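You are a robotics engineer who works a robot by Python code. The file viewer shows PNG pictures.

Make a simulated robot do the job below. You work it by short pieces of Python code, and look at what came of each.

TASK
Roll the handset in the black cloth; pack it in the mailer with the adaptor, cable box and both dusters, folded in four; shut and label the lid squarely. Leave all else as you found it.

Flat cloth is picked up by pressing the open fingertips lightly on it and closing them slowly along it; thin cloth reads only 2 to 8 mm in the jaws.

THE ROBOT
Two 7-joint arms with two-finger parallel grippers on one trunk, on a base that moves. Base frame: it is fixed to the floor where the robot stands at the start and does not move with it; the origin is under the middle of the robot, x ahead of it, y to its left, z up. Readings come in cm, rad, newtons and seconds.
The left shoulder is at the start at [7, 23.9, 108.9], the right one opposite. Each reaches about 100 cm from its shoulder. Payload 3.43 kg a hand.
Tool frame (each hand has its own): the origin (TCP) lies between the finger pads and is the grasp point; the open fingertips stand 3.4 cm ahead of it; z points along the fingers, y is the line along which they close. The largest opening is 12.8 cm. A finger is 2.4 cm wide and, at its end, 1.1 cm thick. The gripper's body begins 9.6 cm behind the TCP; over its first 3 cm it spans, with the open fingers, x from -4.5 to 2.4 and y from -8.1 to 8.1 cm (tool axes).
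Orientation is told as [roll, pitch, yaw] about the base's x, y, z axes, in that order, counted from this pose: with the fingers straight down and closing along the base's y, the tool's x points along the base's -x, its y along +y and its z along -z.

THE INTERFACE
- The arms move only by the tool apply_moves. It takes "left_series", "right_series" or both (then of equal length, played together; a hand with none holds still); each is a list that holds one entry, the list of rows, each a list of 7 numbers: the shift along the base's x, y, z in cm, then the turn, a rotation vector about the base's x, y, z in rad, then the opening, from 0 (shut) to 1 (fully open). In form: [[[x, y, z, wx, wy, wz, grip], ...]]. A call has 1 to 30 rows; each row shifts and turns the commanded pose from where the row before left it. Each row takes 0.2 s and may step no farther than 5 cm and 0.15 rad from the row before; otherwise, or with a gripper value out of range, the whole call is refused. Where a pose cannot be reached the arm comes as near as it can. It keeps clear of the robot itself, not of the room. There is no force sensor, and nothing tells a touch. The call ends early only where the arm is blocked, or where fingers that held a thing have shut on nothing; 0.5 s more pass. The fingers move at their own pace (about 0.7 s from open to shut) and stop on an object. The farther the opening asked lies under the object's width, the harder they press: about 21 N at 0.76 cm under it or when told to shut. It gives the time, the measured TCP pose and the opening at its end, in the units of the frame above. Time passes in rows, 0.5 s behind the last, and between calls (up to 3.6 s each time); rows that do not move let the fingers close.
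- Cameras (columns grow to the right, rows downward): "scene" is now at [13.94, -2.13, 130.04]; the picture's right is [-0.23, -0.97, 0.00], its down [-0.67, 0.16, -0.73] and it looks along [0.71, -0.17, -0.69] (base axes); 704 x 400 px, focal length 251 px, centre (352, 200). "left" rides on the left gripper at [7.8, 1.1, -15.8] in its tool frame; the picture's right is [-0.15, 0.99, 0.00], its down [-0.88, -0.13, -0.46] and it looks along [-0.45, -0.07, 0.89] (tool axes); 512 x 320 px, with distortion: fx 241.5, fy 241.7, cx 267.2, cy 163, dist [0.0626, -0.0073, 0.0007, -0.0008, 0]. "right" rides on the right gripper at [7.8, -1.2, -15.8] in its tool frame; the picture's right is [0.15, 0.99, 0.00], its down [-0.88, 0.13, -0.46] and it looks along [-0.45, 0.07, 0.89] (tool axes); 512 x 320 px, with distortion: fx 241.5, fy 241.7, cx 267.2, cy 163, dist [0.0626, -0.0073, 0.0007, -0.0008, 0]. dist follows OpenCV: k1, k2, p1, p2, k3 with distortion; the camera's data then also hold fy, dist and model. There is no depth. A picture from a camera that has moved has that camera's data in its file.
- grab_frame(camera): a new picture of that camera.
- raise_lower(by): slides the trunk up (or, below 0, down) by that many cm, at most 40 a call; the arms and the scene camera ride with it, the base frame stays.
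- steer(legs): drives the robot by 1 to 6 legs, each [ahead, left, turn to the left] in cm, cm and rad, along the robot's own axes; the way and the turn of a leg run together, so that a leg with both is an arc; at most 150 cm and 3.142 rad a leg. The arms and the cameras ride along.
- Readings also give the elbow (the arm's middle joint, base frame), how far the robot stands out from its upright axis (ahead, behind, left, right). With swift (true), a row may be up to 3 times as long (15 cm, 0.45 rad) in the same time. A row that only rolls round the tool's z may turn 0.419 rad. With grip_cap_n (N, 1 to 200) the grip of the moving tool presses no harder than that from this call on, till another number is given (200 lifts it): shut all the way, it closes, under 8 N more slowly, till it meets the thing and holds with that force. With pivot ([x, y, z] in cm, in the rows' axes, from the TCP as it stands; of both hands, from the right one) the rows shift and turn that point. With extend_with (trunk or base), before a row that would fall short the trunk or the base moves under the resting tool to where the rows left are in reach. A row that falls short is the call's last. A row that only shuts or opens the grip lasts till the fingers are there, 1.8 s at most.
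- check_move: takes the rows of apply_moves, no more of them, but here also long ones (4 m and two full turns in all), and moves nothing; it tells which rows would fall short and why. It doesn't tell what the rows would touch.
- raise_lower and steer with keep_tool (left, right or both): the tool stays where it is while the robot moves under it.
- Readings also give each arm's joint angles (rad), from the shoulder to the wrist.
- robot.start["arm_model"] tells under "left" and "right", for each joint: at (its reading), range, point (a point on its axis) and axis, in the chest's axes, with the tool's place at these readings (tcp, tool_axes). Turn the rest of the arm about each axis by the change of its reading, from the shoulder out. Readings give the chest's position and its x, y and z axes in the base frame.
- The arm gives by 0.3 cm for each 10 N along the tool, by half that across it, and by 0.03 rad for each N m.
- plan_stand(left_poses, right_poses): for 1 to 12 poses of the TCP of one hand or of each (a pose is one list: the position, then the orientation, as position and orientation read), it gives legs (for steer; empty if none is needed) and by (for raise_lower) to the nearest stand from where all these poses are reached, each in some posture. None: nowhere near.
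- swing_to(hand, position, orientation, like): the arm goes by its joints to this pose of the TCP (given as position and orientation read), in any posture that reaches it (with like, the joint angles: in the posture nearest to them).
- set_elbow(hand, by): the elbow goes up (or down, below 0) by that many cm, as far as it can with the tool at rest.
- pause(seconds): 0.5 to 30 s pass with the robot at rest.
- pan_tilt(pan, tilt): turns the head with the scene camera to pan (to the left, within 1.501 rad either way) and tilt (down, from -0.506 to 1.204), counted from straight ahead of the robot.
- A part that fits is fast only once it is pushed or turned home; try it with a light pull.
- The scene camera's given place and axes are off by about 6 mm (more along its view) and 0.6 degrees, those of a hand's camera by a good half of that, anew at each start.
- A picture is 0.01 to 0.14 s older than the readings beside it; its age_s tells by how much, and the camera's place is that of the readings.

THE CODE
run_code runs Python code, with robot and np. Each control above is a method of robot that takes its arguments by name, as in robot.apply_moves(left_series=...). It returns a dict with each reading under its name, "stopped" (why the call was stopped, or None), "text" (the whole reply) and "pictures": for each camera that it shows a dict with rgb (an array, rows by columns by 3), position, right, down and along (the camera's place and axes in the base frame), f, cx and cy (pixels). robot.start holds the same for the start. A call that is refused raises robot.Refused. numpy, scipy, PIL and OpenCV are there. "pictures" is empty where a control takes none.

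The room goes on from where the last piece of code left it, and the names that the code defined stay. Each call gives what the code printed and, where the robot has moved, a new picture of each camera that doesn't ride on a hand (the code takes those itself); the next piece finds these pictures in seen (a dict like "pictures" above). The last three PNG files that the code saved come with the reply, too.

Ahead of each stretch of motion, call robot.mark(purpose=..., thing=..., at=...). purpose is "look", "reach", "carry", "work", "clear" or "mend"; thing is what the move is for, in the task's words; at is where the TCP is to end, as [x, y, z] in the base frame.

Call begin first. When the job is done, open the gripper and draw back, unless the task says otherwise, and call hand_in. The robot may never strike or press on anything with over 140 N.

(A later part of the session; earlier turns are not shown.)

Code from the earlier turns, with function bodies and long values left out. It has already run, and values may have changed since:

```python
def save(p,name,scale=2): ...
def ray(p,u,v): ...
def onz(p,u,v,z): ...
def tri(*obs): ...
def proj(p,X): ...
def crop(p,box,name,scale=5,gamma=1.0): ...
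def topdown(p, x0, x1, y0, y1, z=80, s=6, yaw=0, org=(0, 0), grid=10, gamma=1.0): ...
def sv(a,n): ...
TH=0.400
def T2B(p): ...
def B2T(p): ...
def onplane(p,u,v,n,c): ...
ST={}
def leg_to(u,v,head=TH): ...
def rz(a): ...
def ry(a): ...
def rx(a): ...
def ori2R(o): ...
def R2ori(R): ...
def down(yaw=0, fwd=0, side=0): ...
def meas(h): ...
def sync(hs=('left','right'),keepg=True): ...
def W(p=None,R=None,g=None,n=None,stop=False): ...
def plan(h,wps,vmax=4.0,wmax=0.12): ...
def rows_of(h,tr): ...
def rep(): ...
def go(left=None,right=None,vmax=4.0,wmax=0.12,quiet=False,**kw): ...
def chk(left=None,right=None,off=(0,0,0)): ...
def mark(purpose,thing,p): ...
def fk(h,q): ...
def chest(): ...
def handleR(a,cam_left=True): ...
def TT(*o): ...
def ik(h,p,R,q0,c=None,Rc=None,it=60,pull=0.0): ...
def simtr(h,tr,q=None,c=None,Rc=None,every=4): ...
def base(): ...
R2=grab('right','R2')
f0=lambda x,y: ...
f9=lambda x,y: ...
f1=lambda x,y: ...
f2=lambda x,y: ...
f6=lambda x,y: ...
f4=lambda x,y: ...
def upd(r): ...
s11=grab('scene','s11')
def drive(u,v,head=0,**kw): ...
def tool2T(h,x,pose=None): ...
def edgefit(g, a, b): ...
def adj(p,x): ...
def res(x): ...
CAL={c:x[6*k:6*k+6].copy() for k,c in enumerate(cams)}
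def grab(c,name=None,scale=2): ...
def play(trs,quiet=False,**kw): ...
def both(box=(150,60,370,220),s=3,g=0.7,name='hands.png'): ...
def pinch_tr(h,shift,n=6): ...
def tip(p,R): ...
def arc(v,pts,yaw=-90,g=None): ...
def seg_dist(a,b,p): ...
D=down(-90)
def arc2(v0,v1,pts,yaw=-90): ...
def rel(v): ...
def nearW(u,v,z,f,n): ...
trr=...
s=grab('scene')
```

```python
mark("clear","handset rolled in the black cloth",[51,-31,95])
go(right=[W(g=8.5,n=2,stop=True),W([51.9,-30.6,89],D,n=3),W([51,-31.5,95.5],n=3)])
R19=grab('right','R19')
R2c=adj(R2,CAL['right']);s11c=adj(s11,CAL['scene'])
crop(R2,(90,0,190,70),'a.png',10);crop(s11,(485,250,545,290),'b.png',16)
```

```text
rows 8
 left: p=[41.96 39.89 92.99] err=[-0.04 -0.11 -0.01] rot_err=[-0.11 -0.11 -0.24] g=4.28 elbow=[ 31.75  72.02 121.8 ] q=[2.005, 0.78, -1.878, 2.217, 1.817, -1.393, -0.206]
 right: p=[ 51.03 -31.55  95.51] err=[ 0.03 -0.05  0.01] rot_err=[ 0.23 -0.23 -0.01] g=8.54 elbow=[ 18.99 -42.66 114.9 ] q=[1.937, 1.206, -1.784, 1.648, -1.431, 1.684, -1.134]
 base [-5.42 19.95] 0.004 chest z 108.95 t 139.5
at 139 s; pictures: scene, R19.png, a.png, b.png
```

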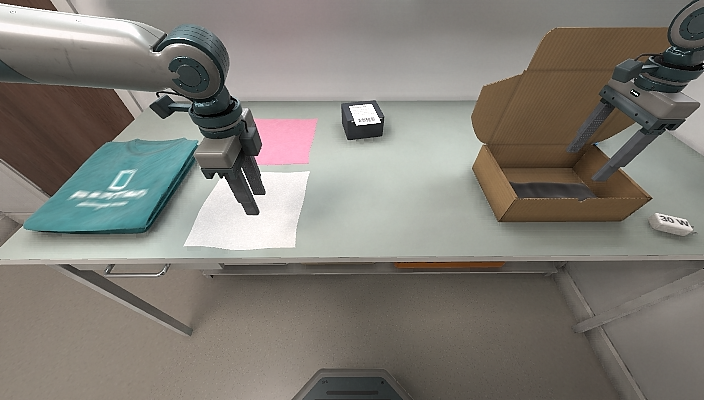

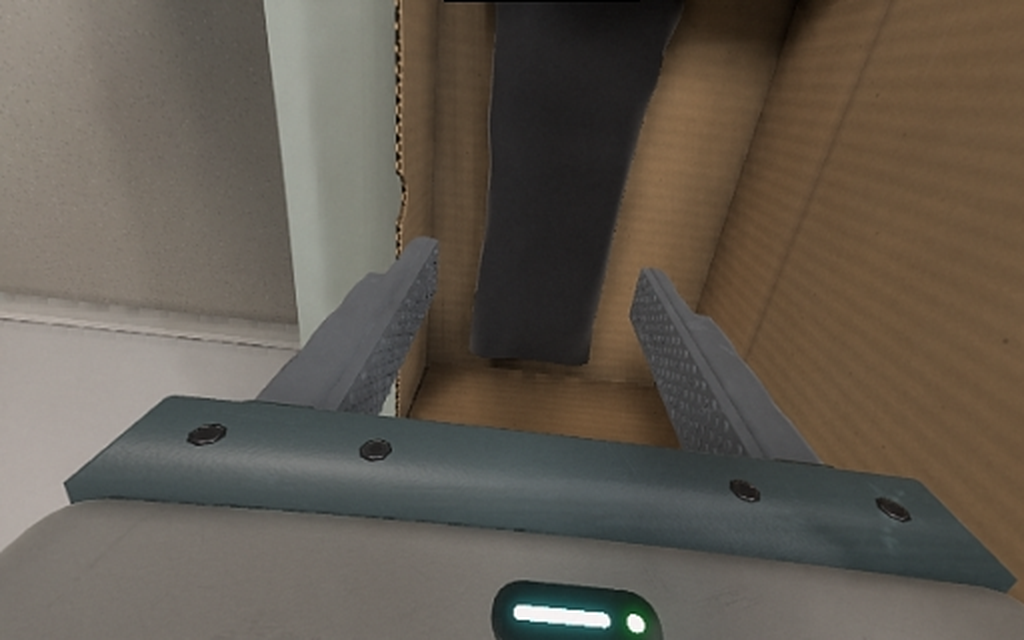

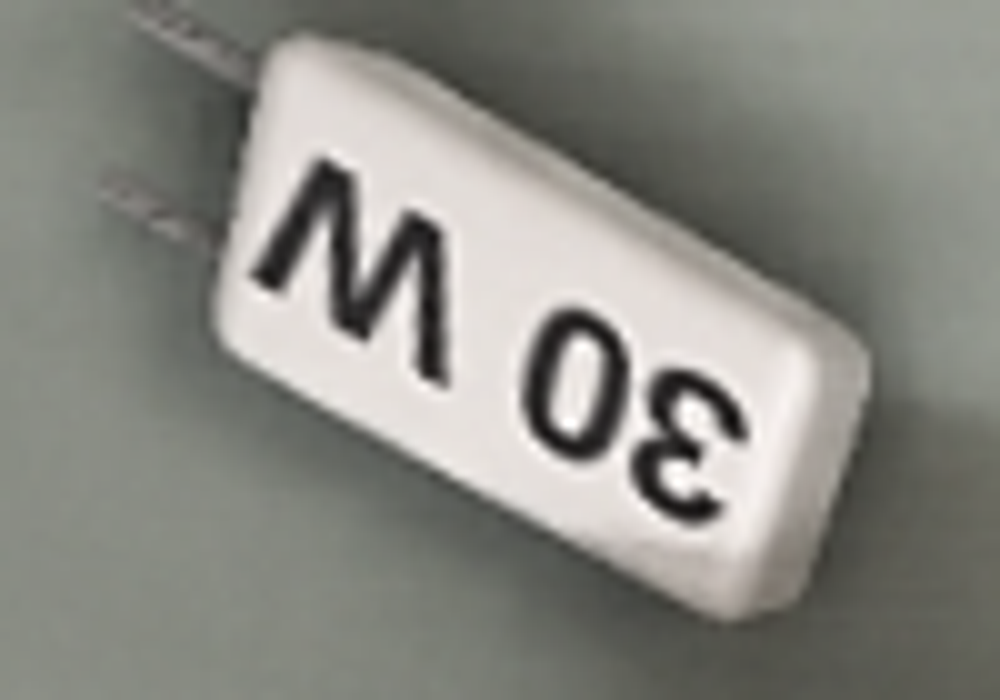

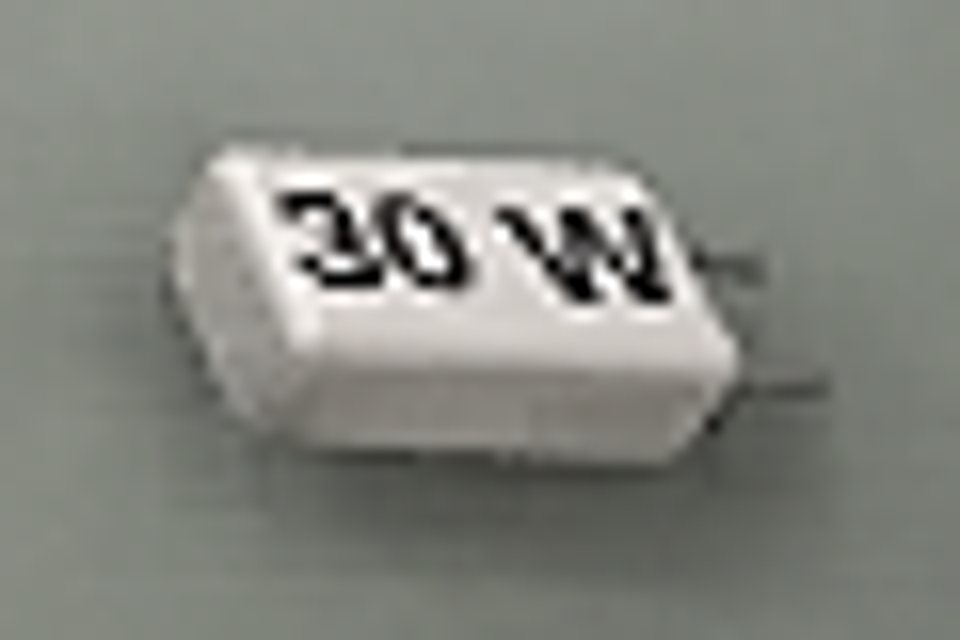

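```python
a=lambda x,y:(R2c,90+x/10-.5,y/10-.5); b=lambda x,y:(s11c,485+x/16-.5,250+y/16-.5)
for o in ((a(570,385),b(430,245)),(a(280,30),b(745,365)),(a(815,345),b(305,365)),(a(730,620),b(225,145)),(a(205,335),b(625,165))): print(TT(*o))
c=np.array([B2T(onz(*a(*q),82.7)) for q in((275,25),(820,345),(735,630),(205,335))]);print(c,c.mean(0),np.degrees(np.arctan2(*(c[1]+c[2]-c[0]-c[3])[[1,0]])))
sv(topdown(R19,40,68,-48,-16,z=81.5,s=20,yaw=TH,grid=2,gamma=0.7),'a.png')
```

```text
(array([ 42.65, -52.69,  83.07]), array([0.2, 0.2]))
(array([ 39.84, -55.38,  82.98]), array([0.21, 0.21]))
(array([ 41.84, -50.2 ,  82.39]), array([0.17, 0.17]))
(array([ 44.78, -50.99,  83.3 ]), array([0.19, 0.19]))
(array([ 42.93, -56.53,  82.99]), array([0.11, 0.11]))
[[ 39.95 -55.4   82.7 ]
 [ 41.95 -49.93  82.7 ]
 [ 45.12 -51.05  82.7 ]
 [ 43.03 -56.6   82.7 ]] [ 42.51 -53.24  82.7 ] 69.63224123341057
at 139 s; pictures: a.png
```

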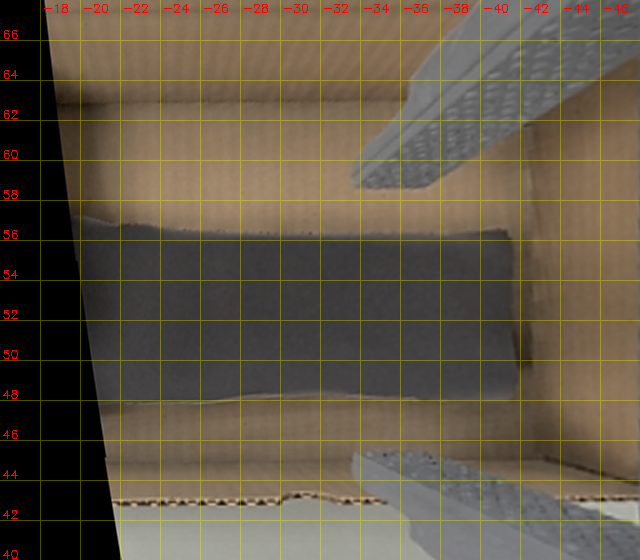

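```python
Ra=down(-110.4)
mark("reach","adaptor",[42.45,-53.2,83.9])
go(right=[W([44.5,-48,94.5],down(-104),7,n=5),W([42.45,-53.2,89],Ra,6,n=3),W([42.45,-53.2,83.9],n=3)])
R20=grab('right','R20')
```

```text
rows 11
 left: p=[41.95 39.87 93.  ] err=[-0.05 -0.13  0.  ] rot_err=[-0.11 -0.11 -0.24] g=4.28 elbow=[ 31.66  72.06 121.8 ] q=[2.005, 0.782, -1.878, 2.217, 1.817, -1.393, -0.208]
 right: p=[ 42.38 -53.25  83.9 ] err=[-0.07 -0.05  0.  ] rot_err=[0.33 0.06 0.16] g=6.02 elbow=[  9.04 -46.16 109.6 ] q=[1.775, 1.471, -1.838, 1.361, -1.534, 1.511, -1.333]
 base [-5.42 19.95] 0.004 chest z 108.91 t 142.2
at 142 s; pictures: scene, R20.png
```

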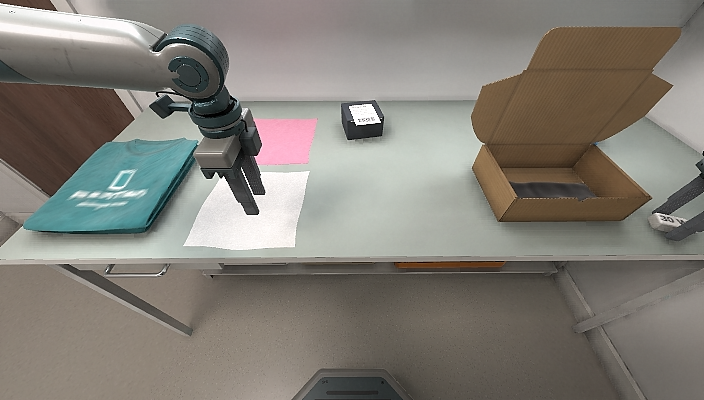

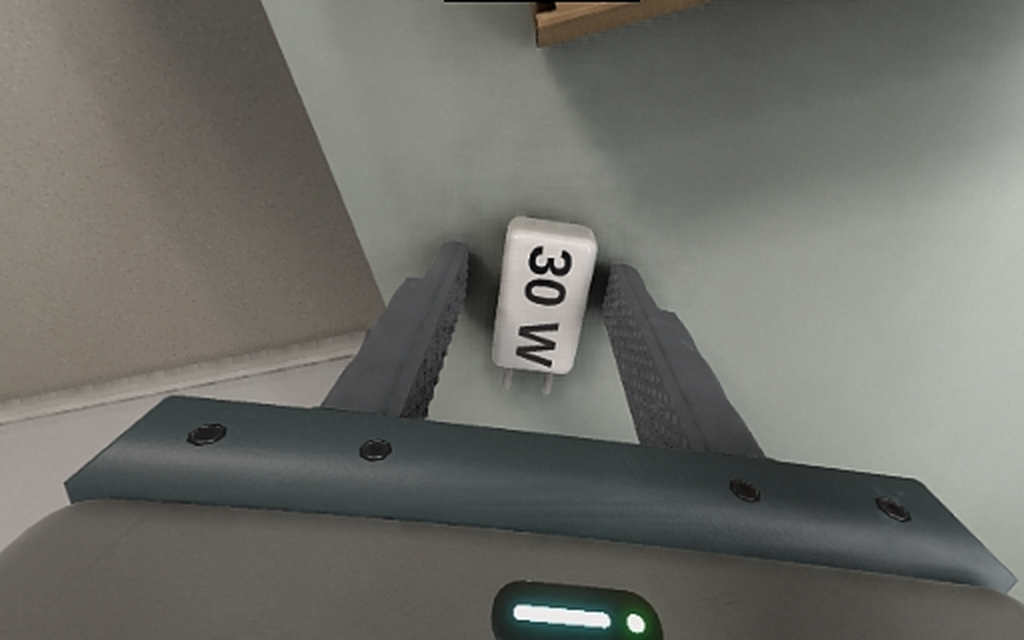

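```python
Rp=down(-90,22)
mark("carry","adaptor",tip([59.8,-36.5,81.7],Rp))
go(right=[W([42.5,-53.2,83.9],g=0,n=1),W(n=1,stop=True),W([43,-52.5,91],n=3),W([48,-45,95],down(-100,8),n=3),W(tip([57.5,-37,89],Rp),Rp,n=4),W(tip([59.6,-36.5,84.5],Rp),n=2),W(tip([59.8,-36.5,81.7],Rp),n=3)])
R21=grab('right','R21')
```

```text
rows 17
 left: p=[41.97 39.87 93.03] err=[-0.03 -0.13  0.03] rot_err=[-0.11 -0.11 -0.24] g=4.28 elbow=[ 31.62  71.96 122.  ] q=[2.014, 0.778, -1.887, 2.217, 1.82, -1.388, -0.209]
 right: p=[ 58.56 -36.53  84.87] err=[ 0.03 -0.03  0.02] rot_err=[ 0.23  0.17 -0.01] g=3.52 elbow=[ 16.66 -44.06 110.8 ] q=[1.763, 1.285, -1.869, 1.618, -1.653, 1.091, -1.21]
 base [-5.42 19.95] 0.004 chest z 108.88 t 146.3
at 146 s; pictures: scene, R21.png
```

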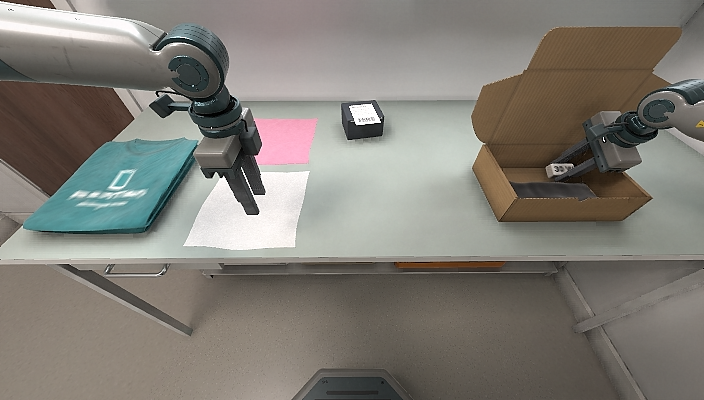

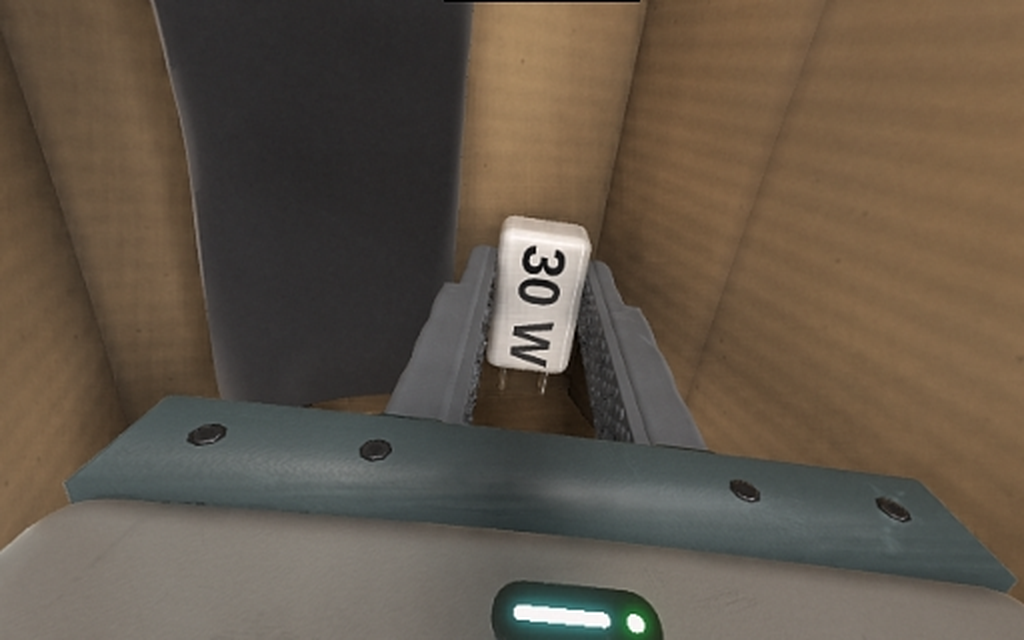

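```python
mark("clear","adaptor",[52,-35,96])
go(right=[W(g=4.8,n=2,stop=True),W(tip([57,-36.5,88.7],Rp),n=3)],quiet=True)
R22=grab('right','R22')
mark("reach","white duster",[39.3,34.9,90])
go(right=[W([49,-28,95.5],down(-90,12),n=3),W([41,-8,95],D,4.3),W([36,10,90],D)],left=[W(n=4),W([36.2,30.6,90],D,4.3,n=9)],quiet=True)
drive(-2,45)
s=grab('scene');L9=grab('left');R23=grab('right')
sv(np.hstack([topdown(p,32,68,28,62,z=80.15,s=14,yaw=TH,grid=2,gamma=1.3) for p in (L9,R23,s)]),'a.png')
```

```text
drive None []
 left: p=[39.86 55.29 90.02] err=[0. 0. 0.] rot_err=[0. 0. 0.] g=4.28 elbow=[ 41.5   87.88 122.6 ] q=[1.958, 0.534, -1.855, 2.339, 1.756, -1.286, 0.155]
 right: p=[39.63 34.67 90.02] err=[0. 0. 0.] rot_err=[0. 0. 0.] g=4.2 elbow=[ 41.62   1.62 120.7 ] q=[1.899, 0.538, -1.785, 2.337, -1.398, 1.349, 0.182]
 base [-1.77 44.85] -0.004 chest z 108.92 t 154.6
at 155 s; pictures: scene, R22.png, a.png
```

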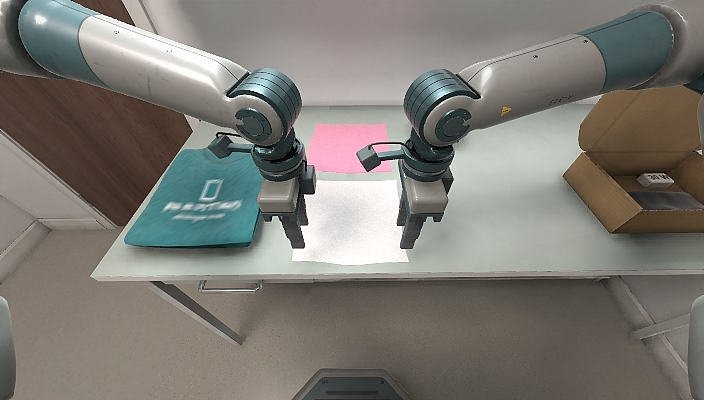

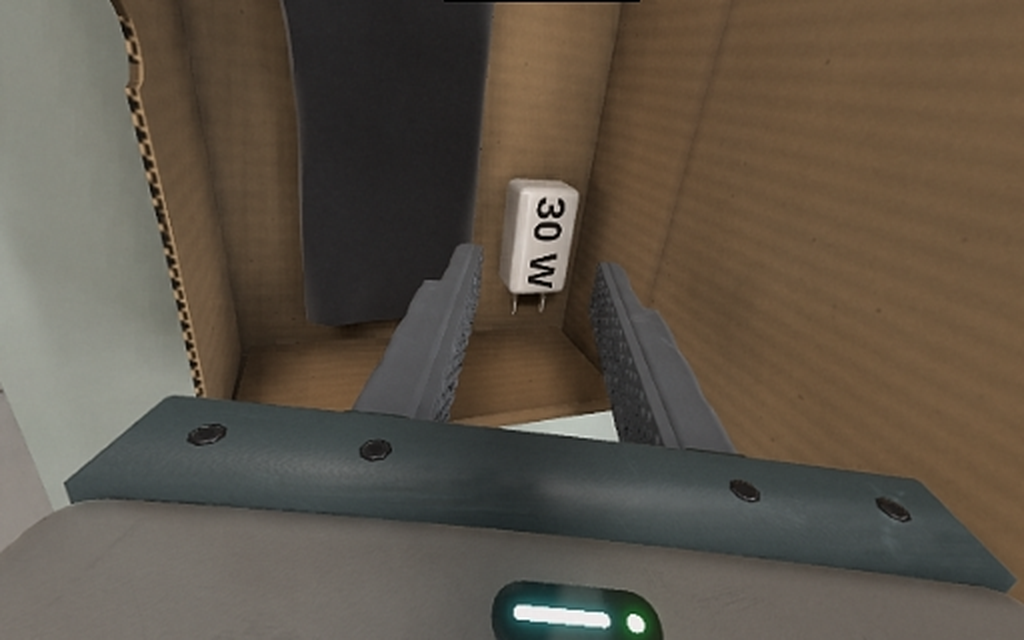

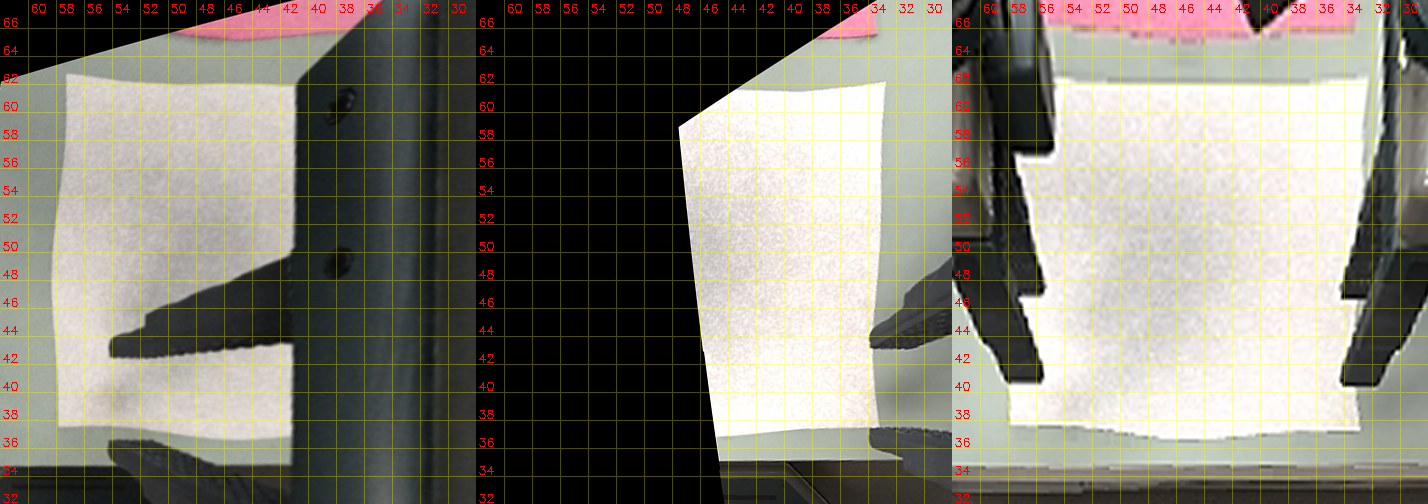

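```python
mark("reach","white duster",[38.9,34.8,83.35])
go(left=[W([39.1,55.9,85.3],D,4.1,n=2),W([39.1,55.9,83.35],n=3)],right=[W([38.9,34.8,85.3],D,4.1,n=2),W([38.9,34.8,83.35],n=3)],quiet=True)
both(name='a.png',g=1.2)
mark("work","white duster",[40.7,34.8,83.35])
play({'left':pinch_tr('left',[1,0,0],7),'right':pinch_tr('right',[1,0,0],7)})
both(g=1.2)
```

```text
rows 9
 left: p=[40.74 55.83 83.53] err=[-0.21 -0.07  0.18] rot_err=[ 0.    0.17 -0.13] g=0.24 elbow=[ 43.02  87.88 117.8 ] q=[1.833, 0.534, -1.936, 2.32, 1.587, -1.251, 0.175]
 right: p=[40.5  34.8  83.53] err=[-0.25 -0.    0.18] rot_err=[-0.11  0.17  0.16] g=0.26 elbow=[ 43.1   2.3 116.1] q=[1.782, 0.518, -1.871, 2.311, -1.566, 1.306, 0.185]
 base [-1.78 44.86] -0.004 chest z 108.95 t 157.8
at 158 s; pictures: scene, a.png, hands.png
```

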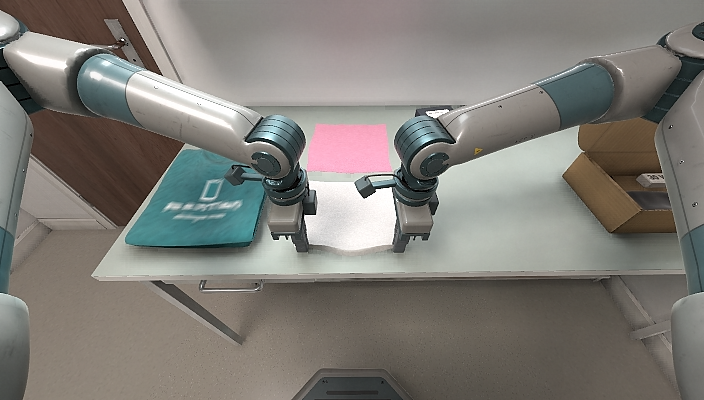

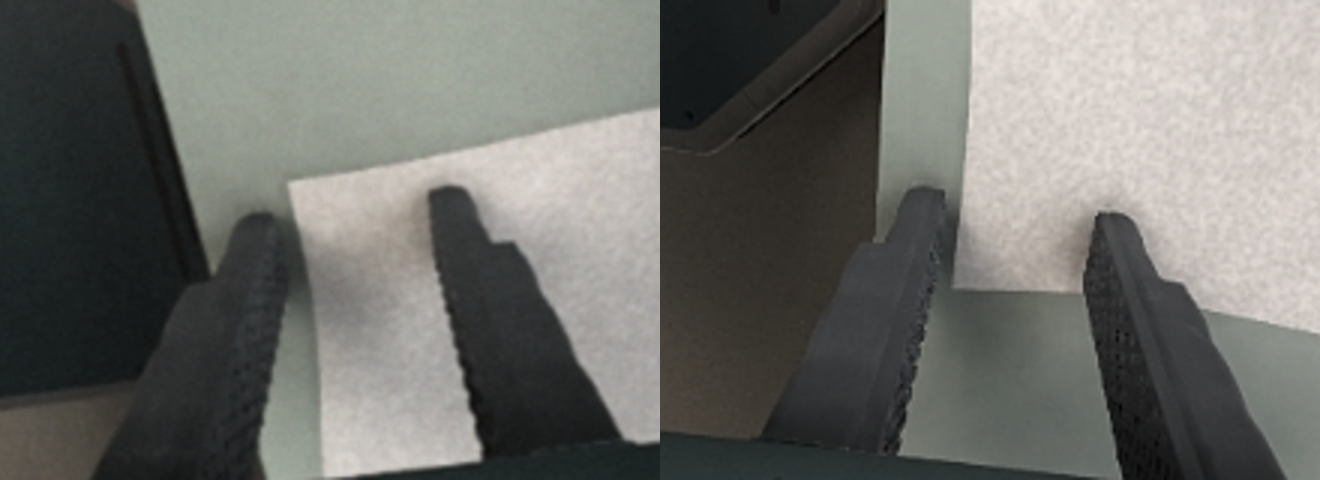

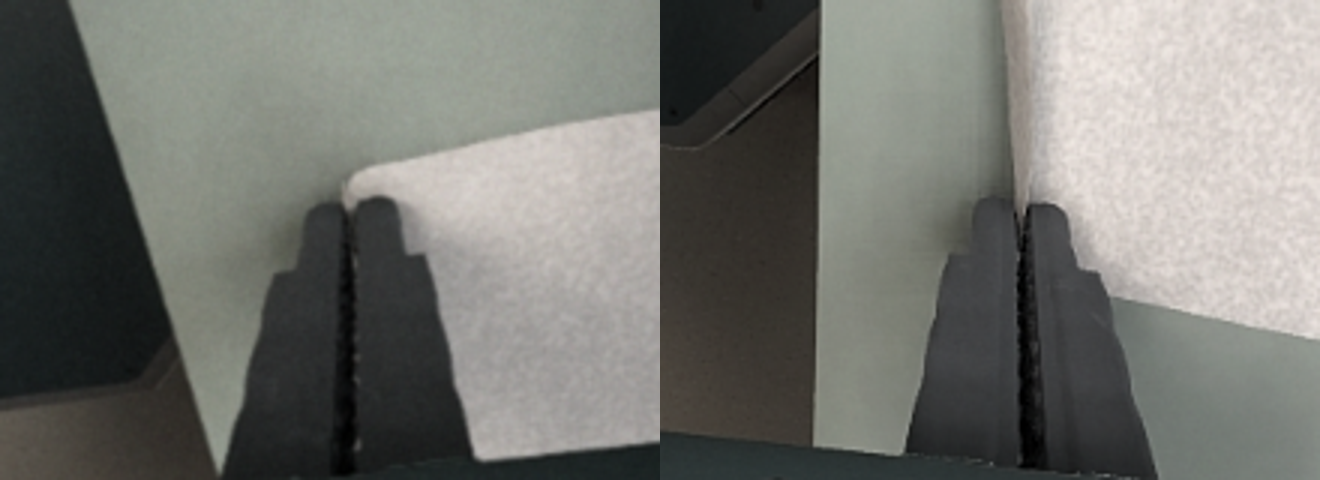

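```python
def foldpts(u0,u1,f1,peak=7.6,zend=81.6):
    pts=[]
    for s_,h in((0.05,0.38),(0.22,0.8),(0.5,1.0),(0.76,0.82),(0.94,0.45)):
        pts.append((u0+(u1-u0)*s_,80.15+peak*h,f1*s_,2))
    return pts+[(u1,zend,f1,2)]
trl=plan('left',arc2(55.85,55.3,foldpts(40.9,59.6,-30)));trr=plan('right',arc2(34.8,34.35,foldpts(40.7,59.3,-30)))
mark("work","white duster",trr[-1][0])
play({'left':trl,'right':trr})
both(box=(110,0,400,220),s=2,g=1.2);s=grab('scene');crop(s,(270,140,440,250),'a.png',7,1.6)
```

```text
rows 12
 left: p=[61.24 55.2  84.56] err=[-0.06 -0.1   0.02] rot_err=[ 0.    0.02 -0.13] g=0.22 elbow=[ 47.51  77.19 111.7 ] q=[1.656, 0.271, -1.866, 1.115, 2.143, -1.726, -0.764]
 right: p=[60.93 34.32 84.47] err=[-0.07 -0.03 -0.07] rot_err=[ 0.    0.02 -0.13] g=0.24 elbow=[ 47.17  12.19 110.5 ] q=[1.623, 0.278, -1.796, 1.122, -1.052, 1.759, -0.742]
 base [-1.77 44.85] -0.004 chest z 108.95 t 160.9
at 161 s; pictures: scene, hands.png, a.png
```

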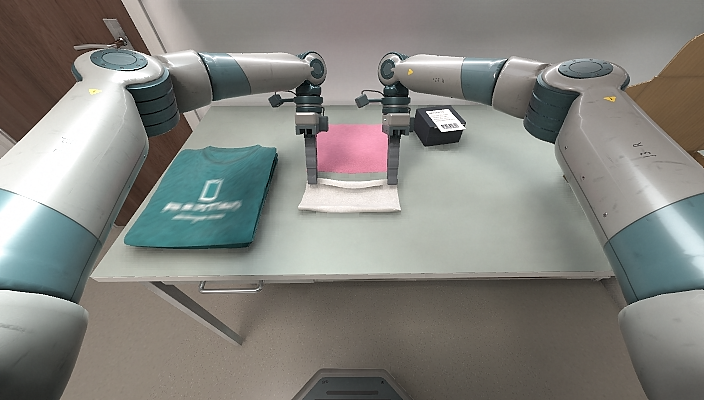

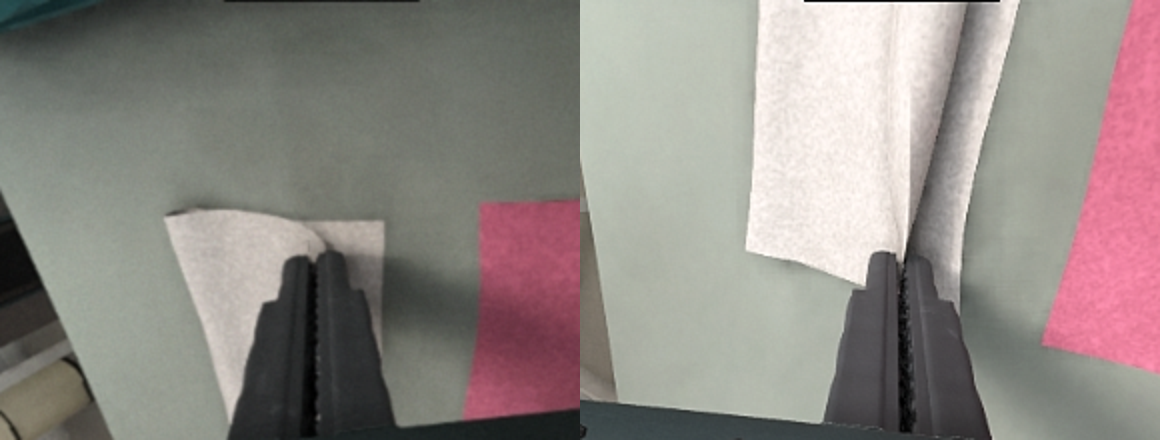

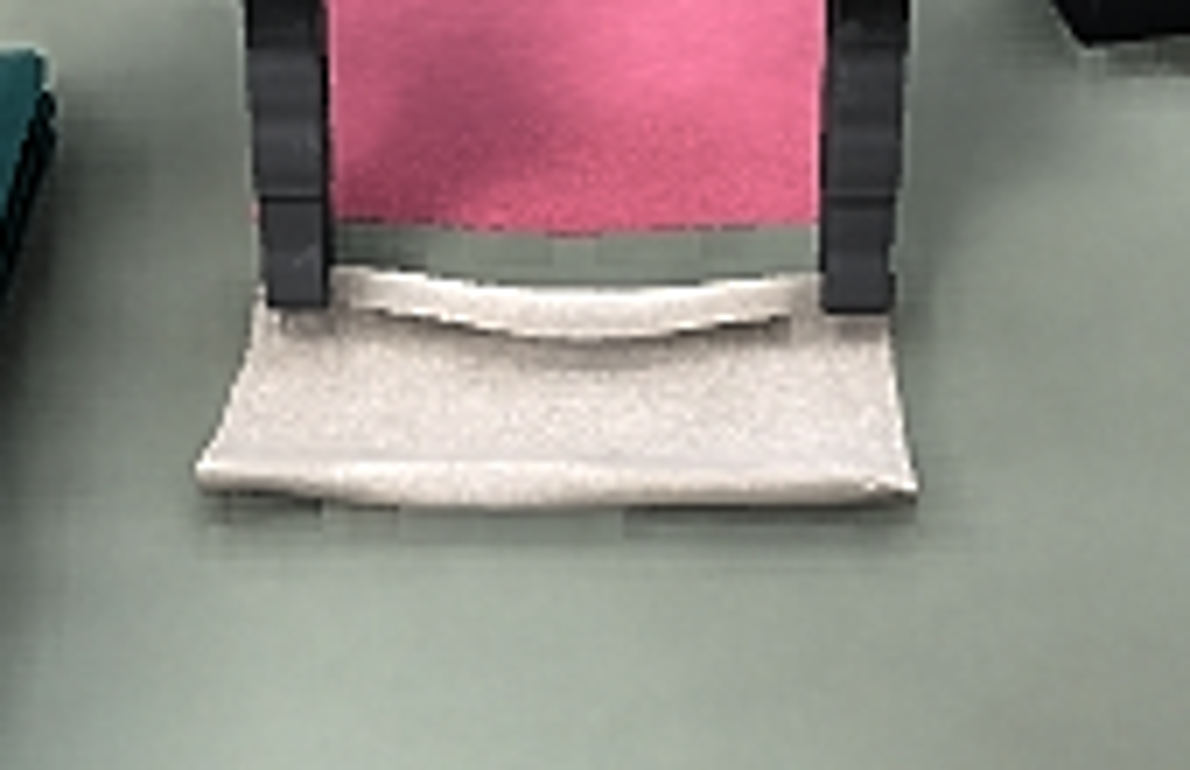

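```python
def relW(u,v,f0,sgn=1):
    Ra=down(-90,f0);Rm=down(-90,f0*0.6);Rb=down(-90,f0*0.2)
    return [W(tip([u,v,81.65],Ra),Ra,2.2,n=2,stop=True),W(tip([u+sgn*2,v,81.25],Rm),Rm,n=3),W(tip([u+sgn*4.4,v,80.75],Rb),Rb,n=3)]
mark("work","white duster",[64,34.35,84.2])
go(left=relW(59.6,55.3,-30),right=relW(59.3,34.35,-30))
both(box=(110,0,400,220),s=2,g=1.2);s=grab('scene');crop(s,(270,140,440,250),'a.png',7,1.6)
```

```text
rows 8
 left: p=[64.34 55.21 84.11] err=[-0.02 -0.09 -0.02] rot_err=[ 0.23  0.19 -0.13] g=2.24 elbow=[ 46.18  81.23 115.3 ] q=[1.754, 0.368, -1.911, 1.424, 1.873, -1.388, -0.583]
 right: p=[64.01 34.31 84.1 ] err=[-0.04 -0.04 -0.03] rot_err=[ 0.    0.13 -0.01] g=2.24 elbow=[ 45.79   7.89 114.  ] q=[1.717, 0.379, -1.847, 1.433, -1.316, 1.428, -0.571]
 base [-1.77 44.85] -0.004 chest z 108.91 t 168.2
at 168 s; pictures: scene, hands.png, a.png
```

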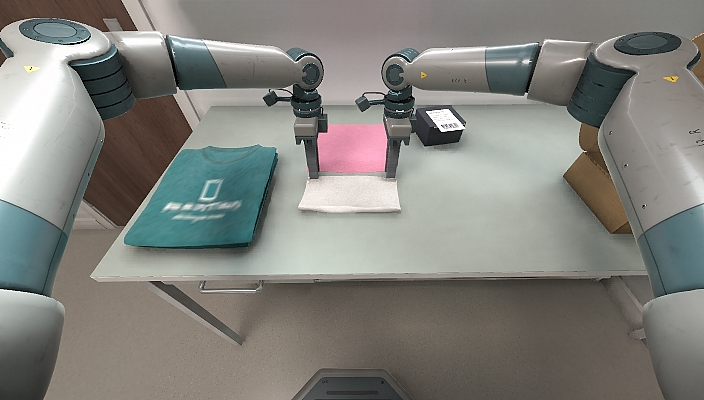

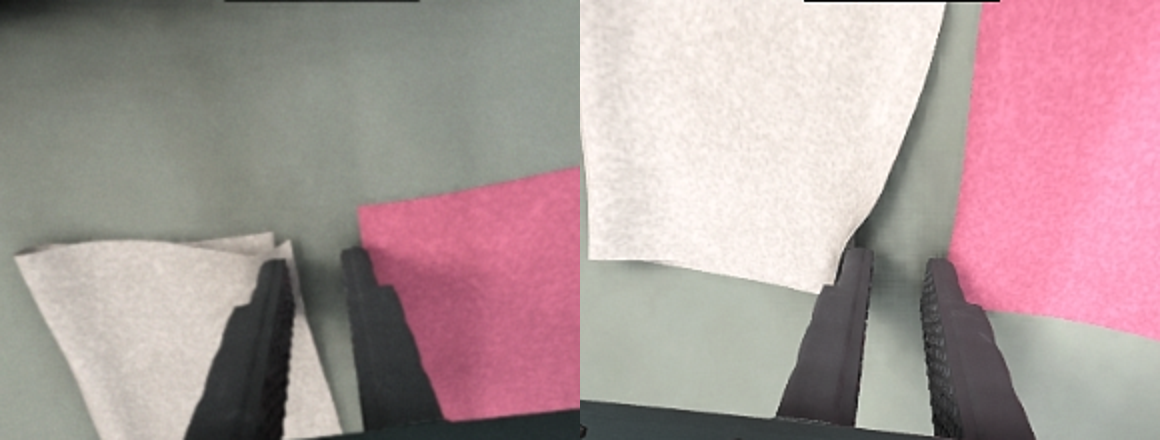

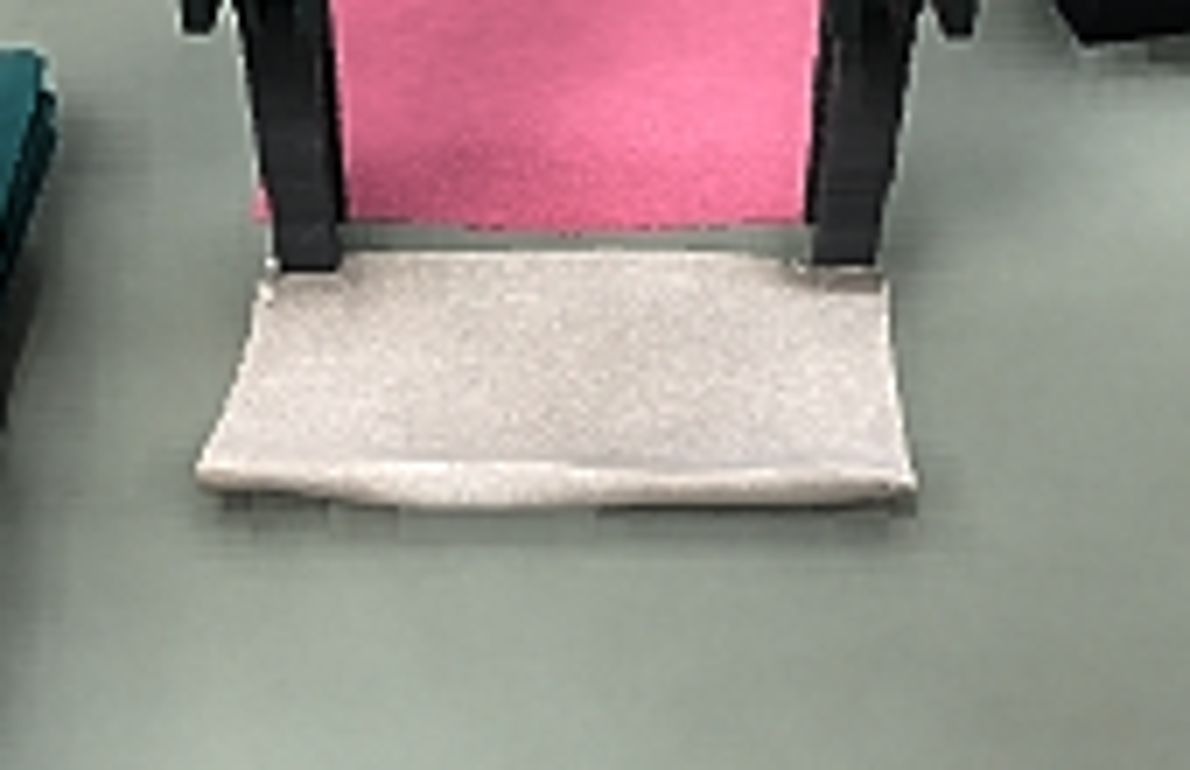

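```python
mark("reach","pink duster",[88,34.6,88])
go(left=[W([65.5,55.3,86.5],D,3,n=2),W([71,55.4,88.5],D,4.1,n=3)],right=[W([65.2,34.4,86.5],D,3,n=2),W([71,34.6,88.5],D,4.1,n=3)],quiet=True)
s=grab('scene');sv(topdown(s,46,95,28,62,z=80.3,s=16,yaw=TH,grid=2,gamma=1.3),'b.png')
drive(14,45)
s=grab('scene');L9=grab('left');R23=grab('right')
sv(np.hstack([topdown(p,60,96,28,62,z=80.15,s=14,yaw=TH,grid=2,gamma=1.0) for p in (L9,R23,s)]),'a.png')
```

```text
drive None []
 left: p=[86.93 55.94 88.37] err=[0. 0. 0.] rot_err=[0. 0. 0.] g=4.12 elbow=[ 62.26  79.21 116.9 ] q=[1.784, 0.307, -1.885, 1.223, 1.848, -1.414, -0.703]
 right: p=[87.04 35.18 88.37] err=[0. 0. 0.] rot_err=[0. 0. 0.] g=4.14 elbow=[ 62.59  11.43 115.6 ] q=[1.749, 0.305, -1.815, 1.216, -1.347, 1.452, -0.7]
 base [14.33 45.1 ] 0.008 chest z 108.98 t 171.8
at 172 s; pictures: scene, b.png, a.png
```

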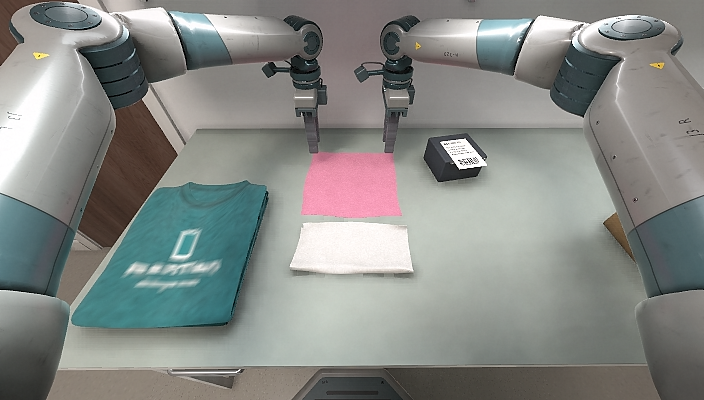

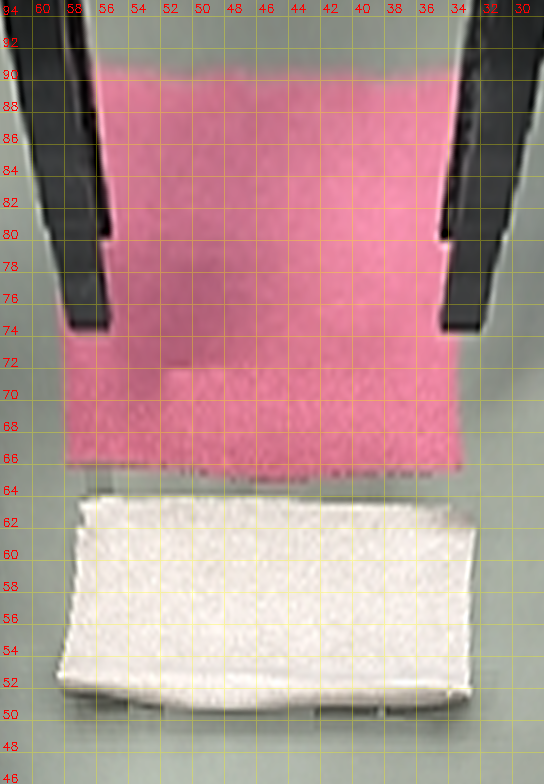

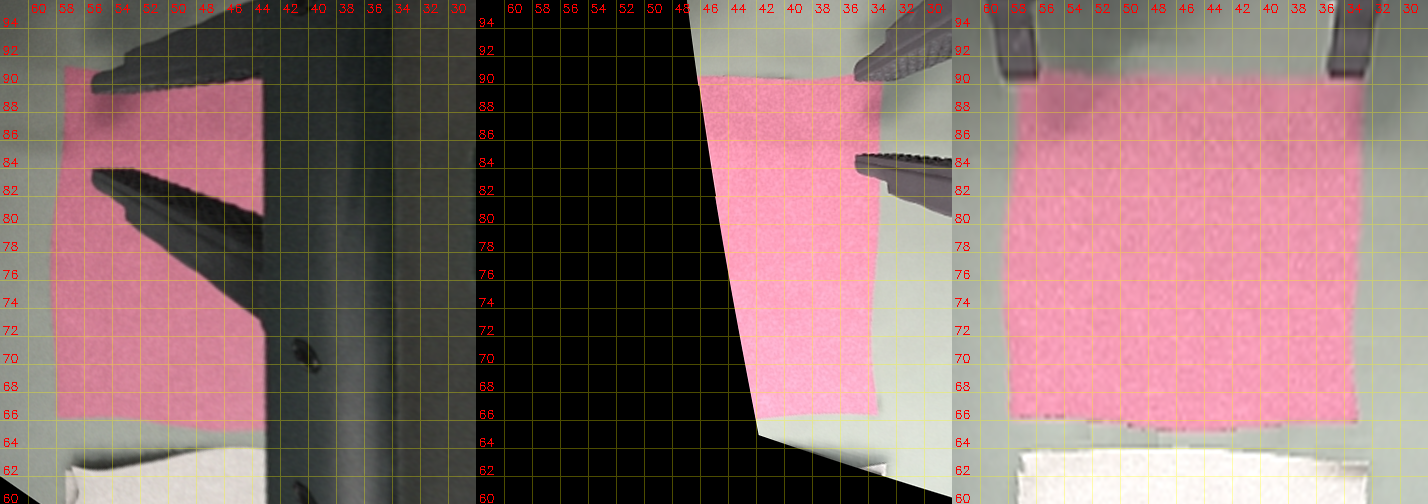

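```python
mark("reach","pink duster",[89.3,34.6,83.35])
go(left=[W([89.4,55.45,85.3],D,4.1,n=2),W([89.5,55.45,83.35],n=3)],right=[W([89.2,34.6,85.3],D,4.1,n=2),W([89.3,34.6,83.35],n=3)])
both(name='a.png',g=1.0)
```

```text
rows 5
 left: p=[89.46 55.43 83.54] err=[-0.04 -0.02  0.19] rot_err=[ 0.11 -0.   -0.13] g=4.12 elbow=[ 63.31  76.81 113.1 ] q=[1.691, 0.251, -1.88, 1.086, 1.803, -1.379, -0.78]
 right: p=[89.25 34.54 83.53] err=[-0.05 -0.06  0.18] rot_err=[ 0.11 -0.   -0.24] g=4.12 elbow=[ 63.27  12.77 112.3 ] q=[1.669, 0.272, -1.829, 1.101, -1.382, 1.405, -0.764]
 base [14.33 45.1 ] 0.008 chest z 109.0 t 173.1
at 173 s; pictures: scene, a.png
```

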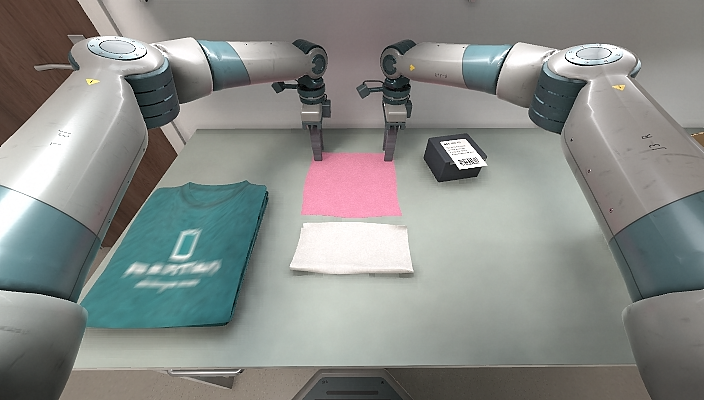

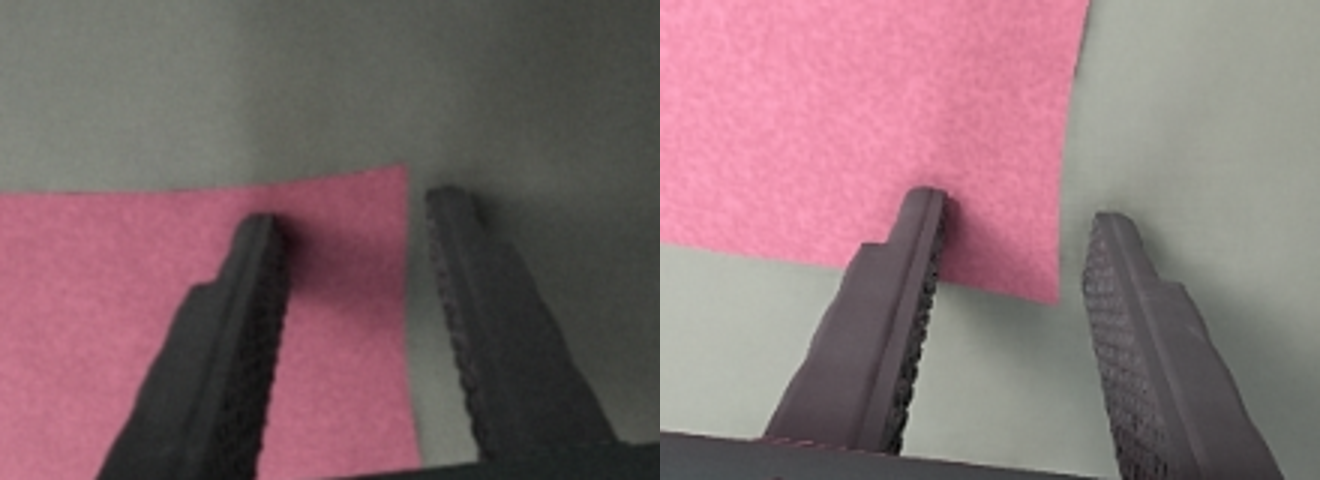

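```python
mark("work","pink duster",[67.3,35,84.5])
play({'left':pinch_tr('left',[-1,0,0],7),'right':pinch_tr('right',[-1,0,0],7)})
assert min(ST['left_opening'],ST['right_opening'])>0.1
trl=plan('left',arc2(55.45,55.95,foldpts(87.6,69.1,30)));trr=plan('right',arc2(34.6,35.0,foldpts(87.4,68.9,30)))
play({'left':trl,'right':trr})
both(box=(110,0,400,220),s=2,g=1.0)
```

```text
rows 9
 left: p=[87.68 55.39 83.53] err=[ 0.03 -0.06  0.18] rot_err=[ 0.11 -0.11  0.1 ] g=0.2 elbow=[ 63.    78.13 114.  ] q=[1.716, 0.283, -1.906, 1.185, 1.808, -1.353, -0.716]
 right: p=[87.41 34.61 83.53] err=[-0.04  0.01  0.18] rot_err=[ 0.11 -0.29 -0.13] g=0.86 elbow=[ 62.83  11.22 112.8 ] q=[1.682, 0.309, -1.834, 1.21, -1.395, 1.389, -0.696]
 base [14.33 45.1 ] 0.008 chest z 108.98 t 175.0
rows 12
 left: p=[67.29 55.88 84.62] err=[-0.11 -0.07  0.08] rot_err=[-0.11  0.09  0.1 ] g=0.2 elbow=[ 59.28  86.55 119.1 ] q=[1.864, 0.485, -2.046, 2.349, 1.0, -1.325, 0.417]
 right: p=[67.12 34.96 84.64] err=[-0.08 -0.04  0.1 ] rot_err=[0.4  0.09 0.16] g=0.18 elbow=[ 59.61   3.35 116.8 ] q=[1.801, 0.501, -1.969, 2.351, -2.145, 1.388, 0.387]
 base [14.33 45.1 ] 0.008 chest z 109.13 t 177.9
at 178 s; pictures: scene, hands.png
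```

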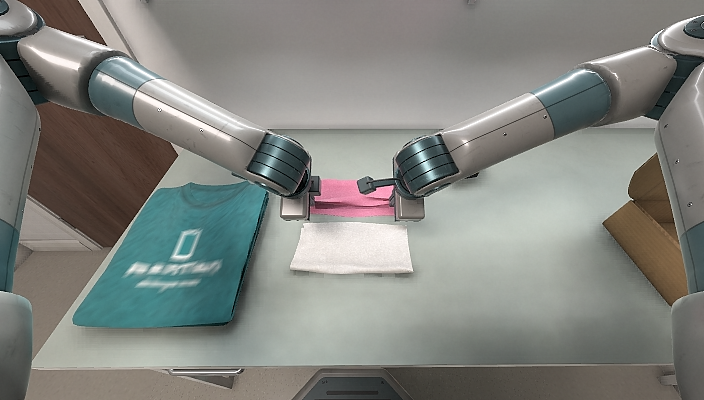

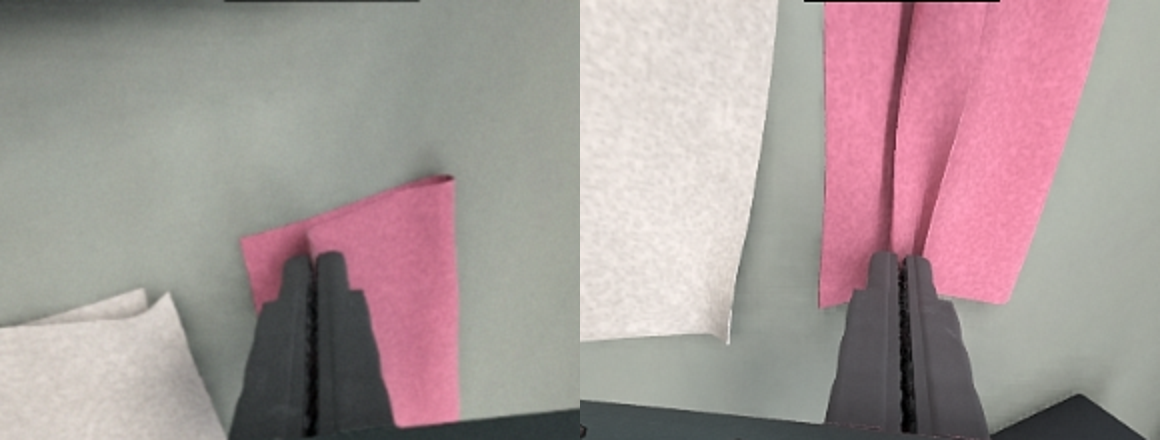

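```python
R30=down(-90,30)
go(left=[W(tip([69.0,56.3,82.0],R30),R30,n=2)],right=[W(tip([68.8,34.6,82.0],R30),R30,n=2)],quiet=True)
both(box=(110,0,400,220),s=2,g=1.0,name='a.png')
def relW(u,v,f0,sgn=1,L=3.5):
    Ra=down(-90,f0);Rm=down(-90,f0*0.6);Rb=down(-90,f0*0.2)
    return [W(tip([u,v,81.7],Ra),Ra,2.2,n=2,stop=True),W(tip([u+sgn*L*0.45,v,81.25],Rm),Rm,n=3),W(tip([u+sgn*L,v,80.75],Rb),Rb,n=3)]
go(left=relW(69.0,56.2,30,-1),right=relW(68.8,34.7,30,-1))
both(box=(110,0,400,220),s=2,g=1.0)
```

```text
rows 8
 left: p=[65.1  56.23 84.24] err=[-0.04  0.03  0.11] rot_err=[-0.11 -0.07  0.1 ] g=2.2 elbow=[ 58.49  87.75 119.7 ] q=[1.887, 0.517, -1.995, 2.15, 1.546, -1.203, 0.03]
 right: p=[64.85 34.76 84.22] err=[-0.1   0.06  0.09] rot_err=[ 0.11 -0.07 -0.13] g=2.18 elbow=[ 58.96   2.32 117.4 ] q=[1.819, 0.527, -1.908, 2.154, -1.62, 1.281, 0.045]
 base [14.33 45.1 ] 0.008 chest z 108.93 t 180.9
at 181 s; pictures: scene, a.png, hands.png
```

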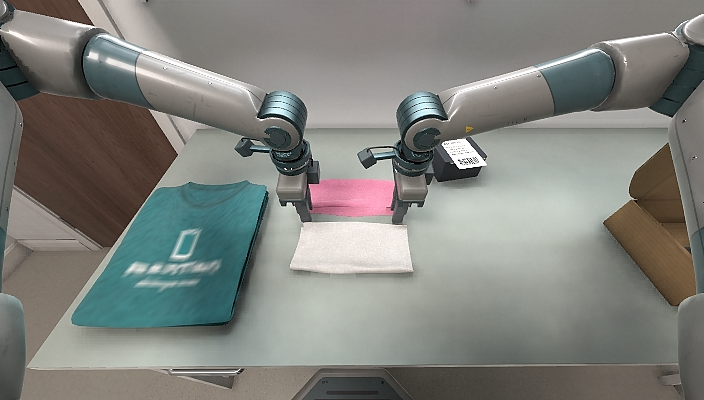

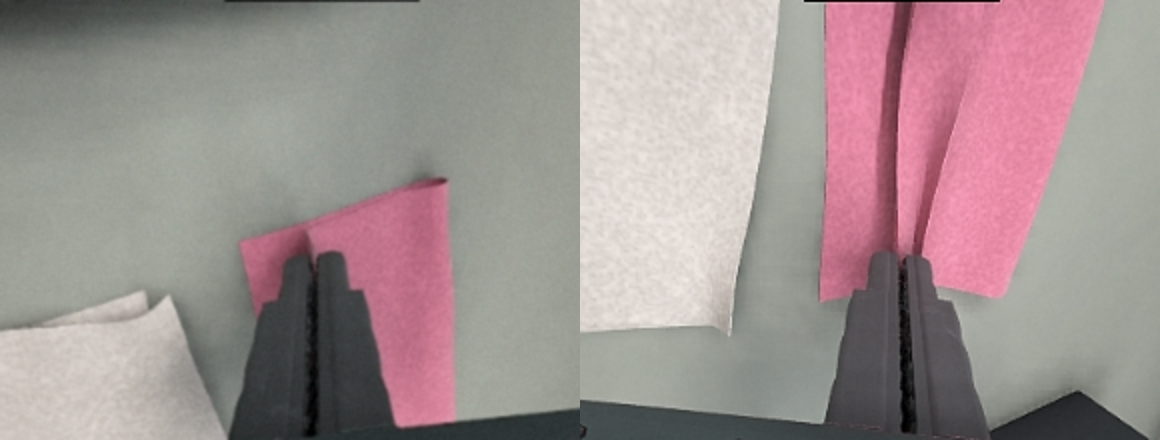

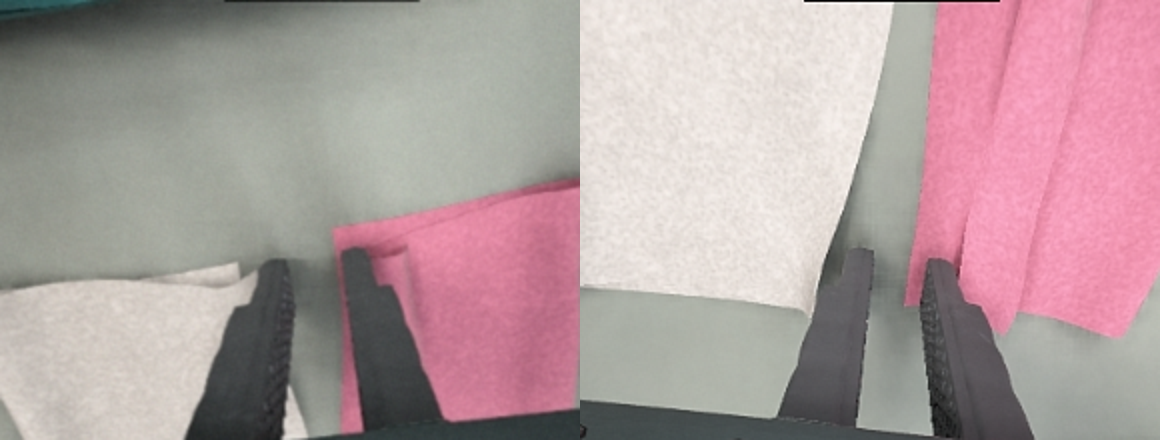

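```python
mark("mend","pink duster",[70,36,87])
go(left=[W([65.5,56,86],D,n=2),W([70,53.5,87.5],D,n=3)],right=[W([65.3,34.8,86],D,n=2),W([70,36,87.5],D,n=3)],quiet=True)
s=grab('scene');L9=grab('left','L9');R23=grab('right','R23')
sv(np.hstack([topdown(p,60,82,30,60,z=80.4,s=22,yaw=TH,grid=2,gamma=1.3) for p in (L9,R23)]),'a.png')
```

```text
at 182 s; pictures: scene, L9.png, R23.png, a.png
```

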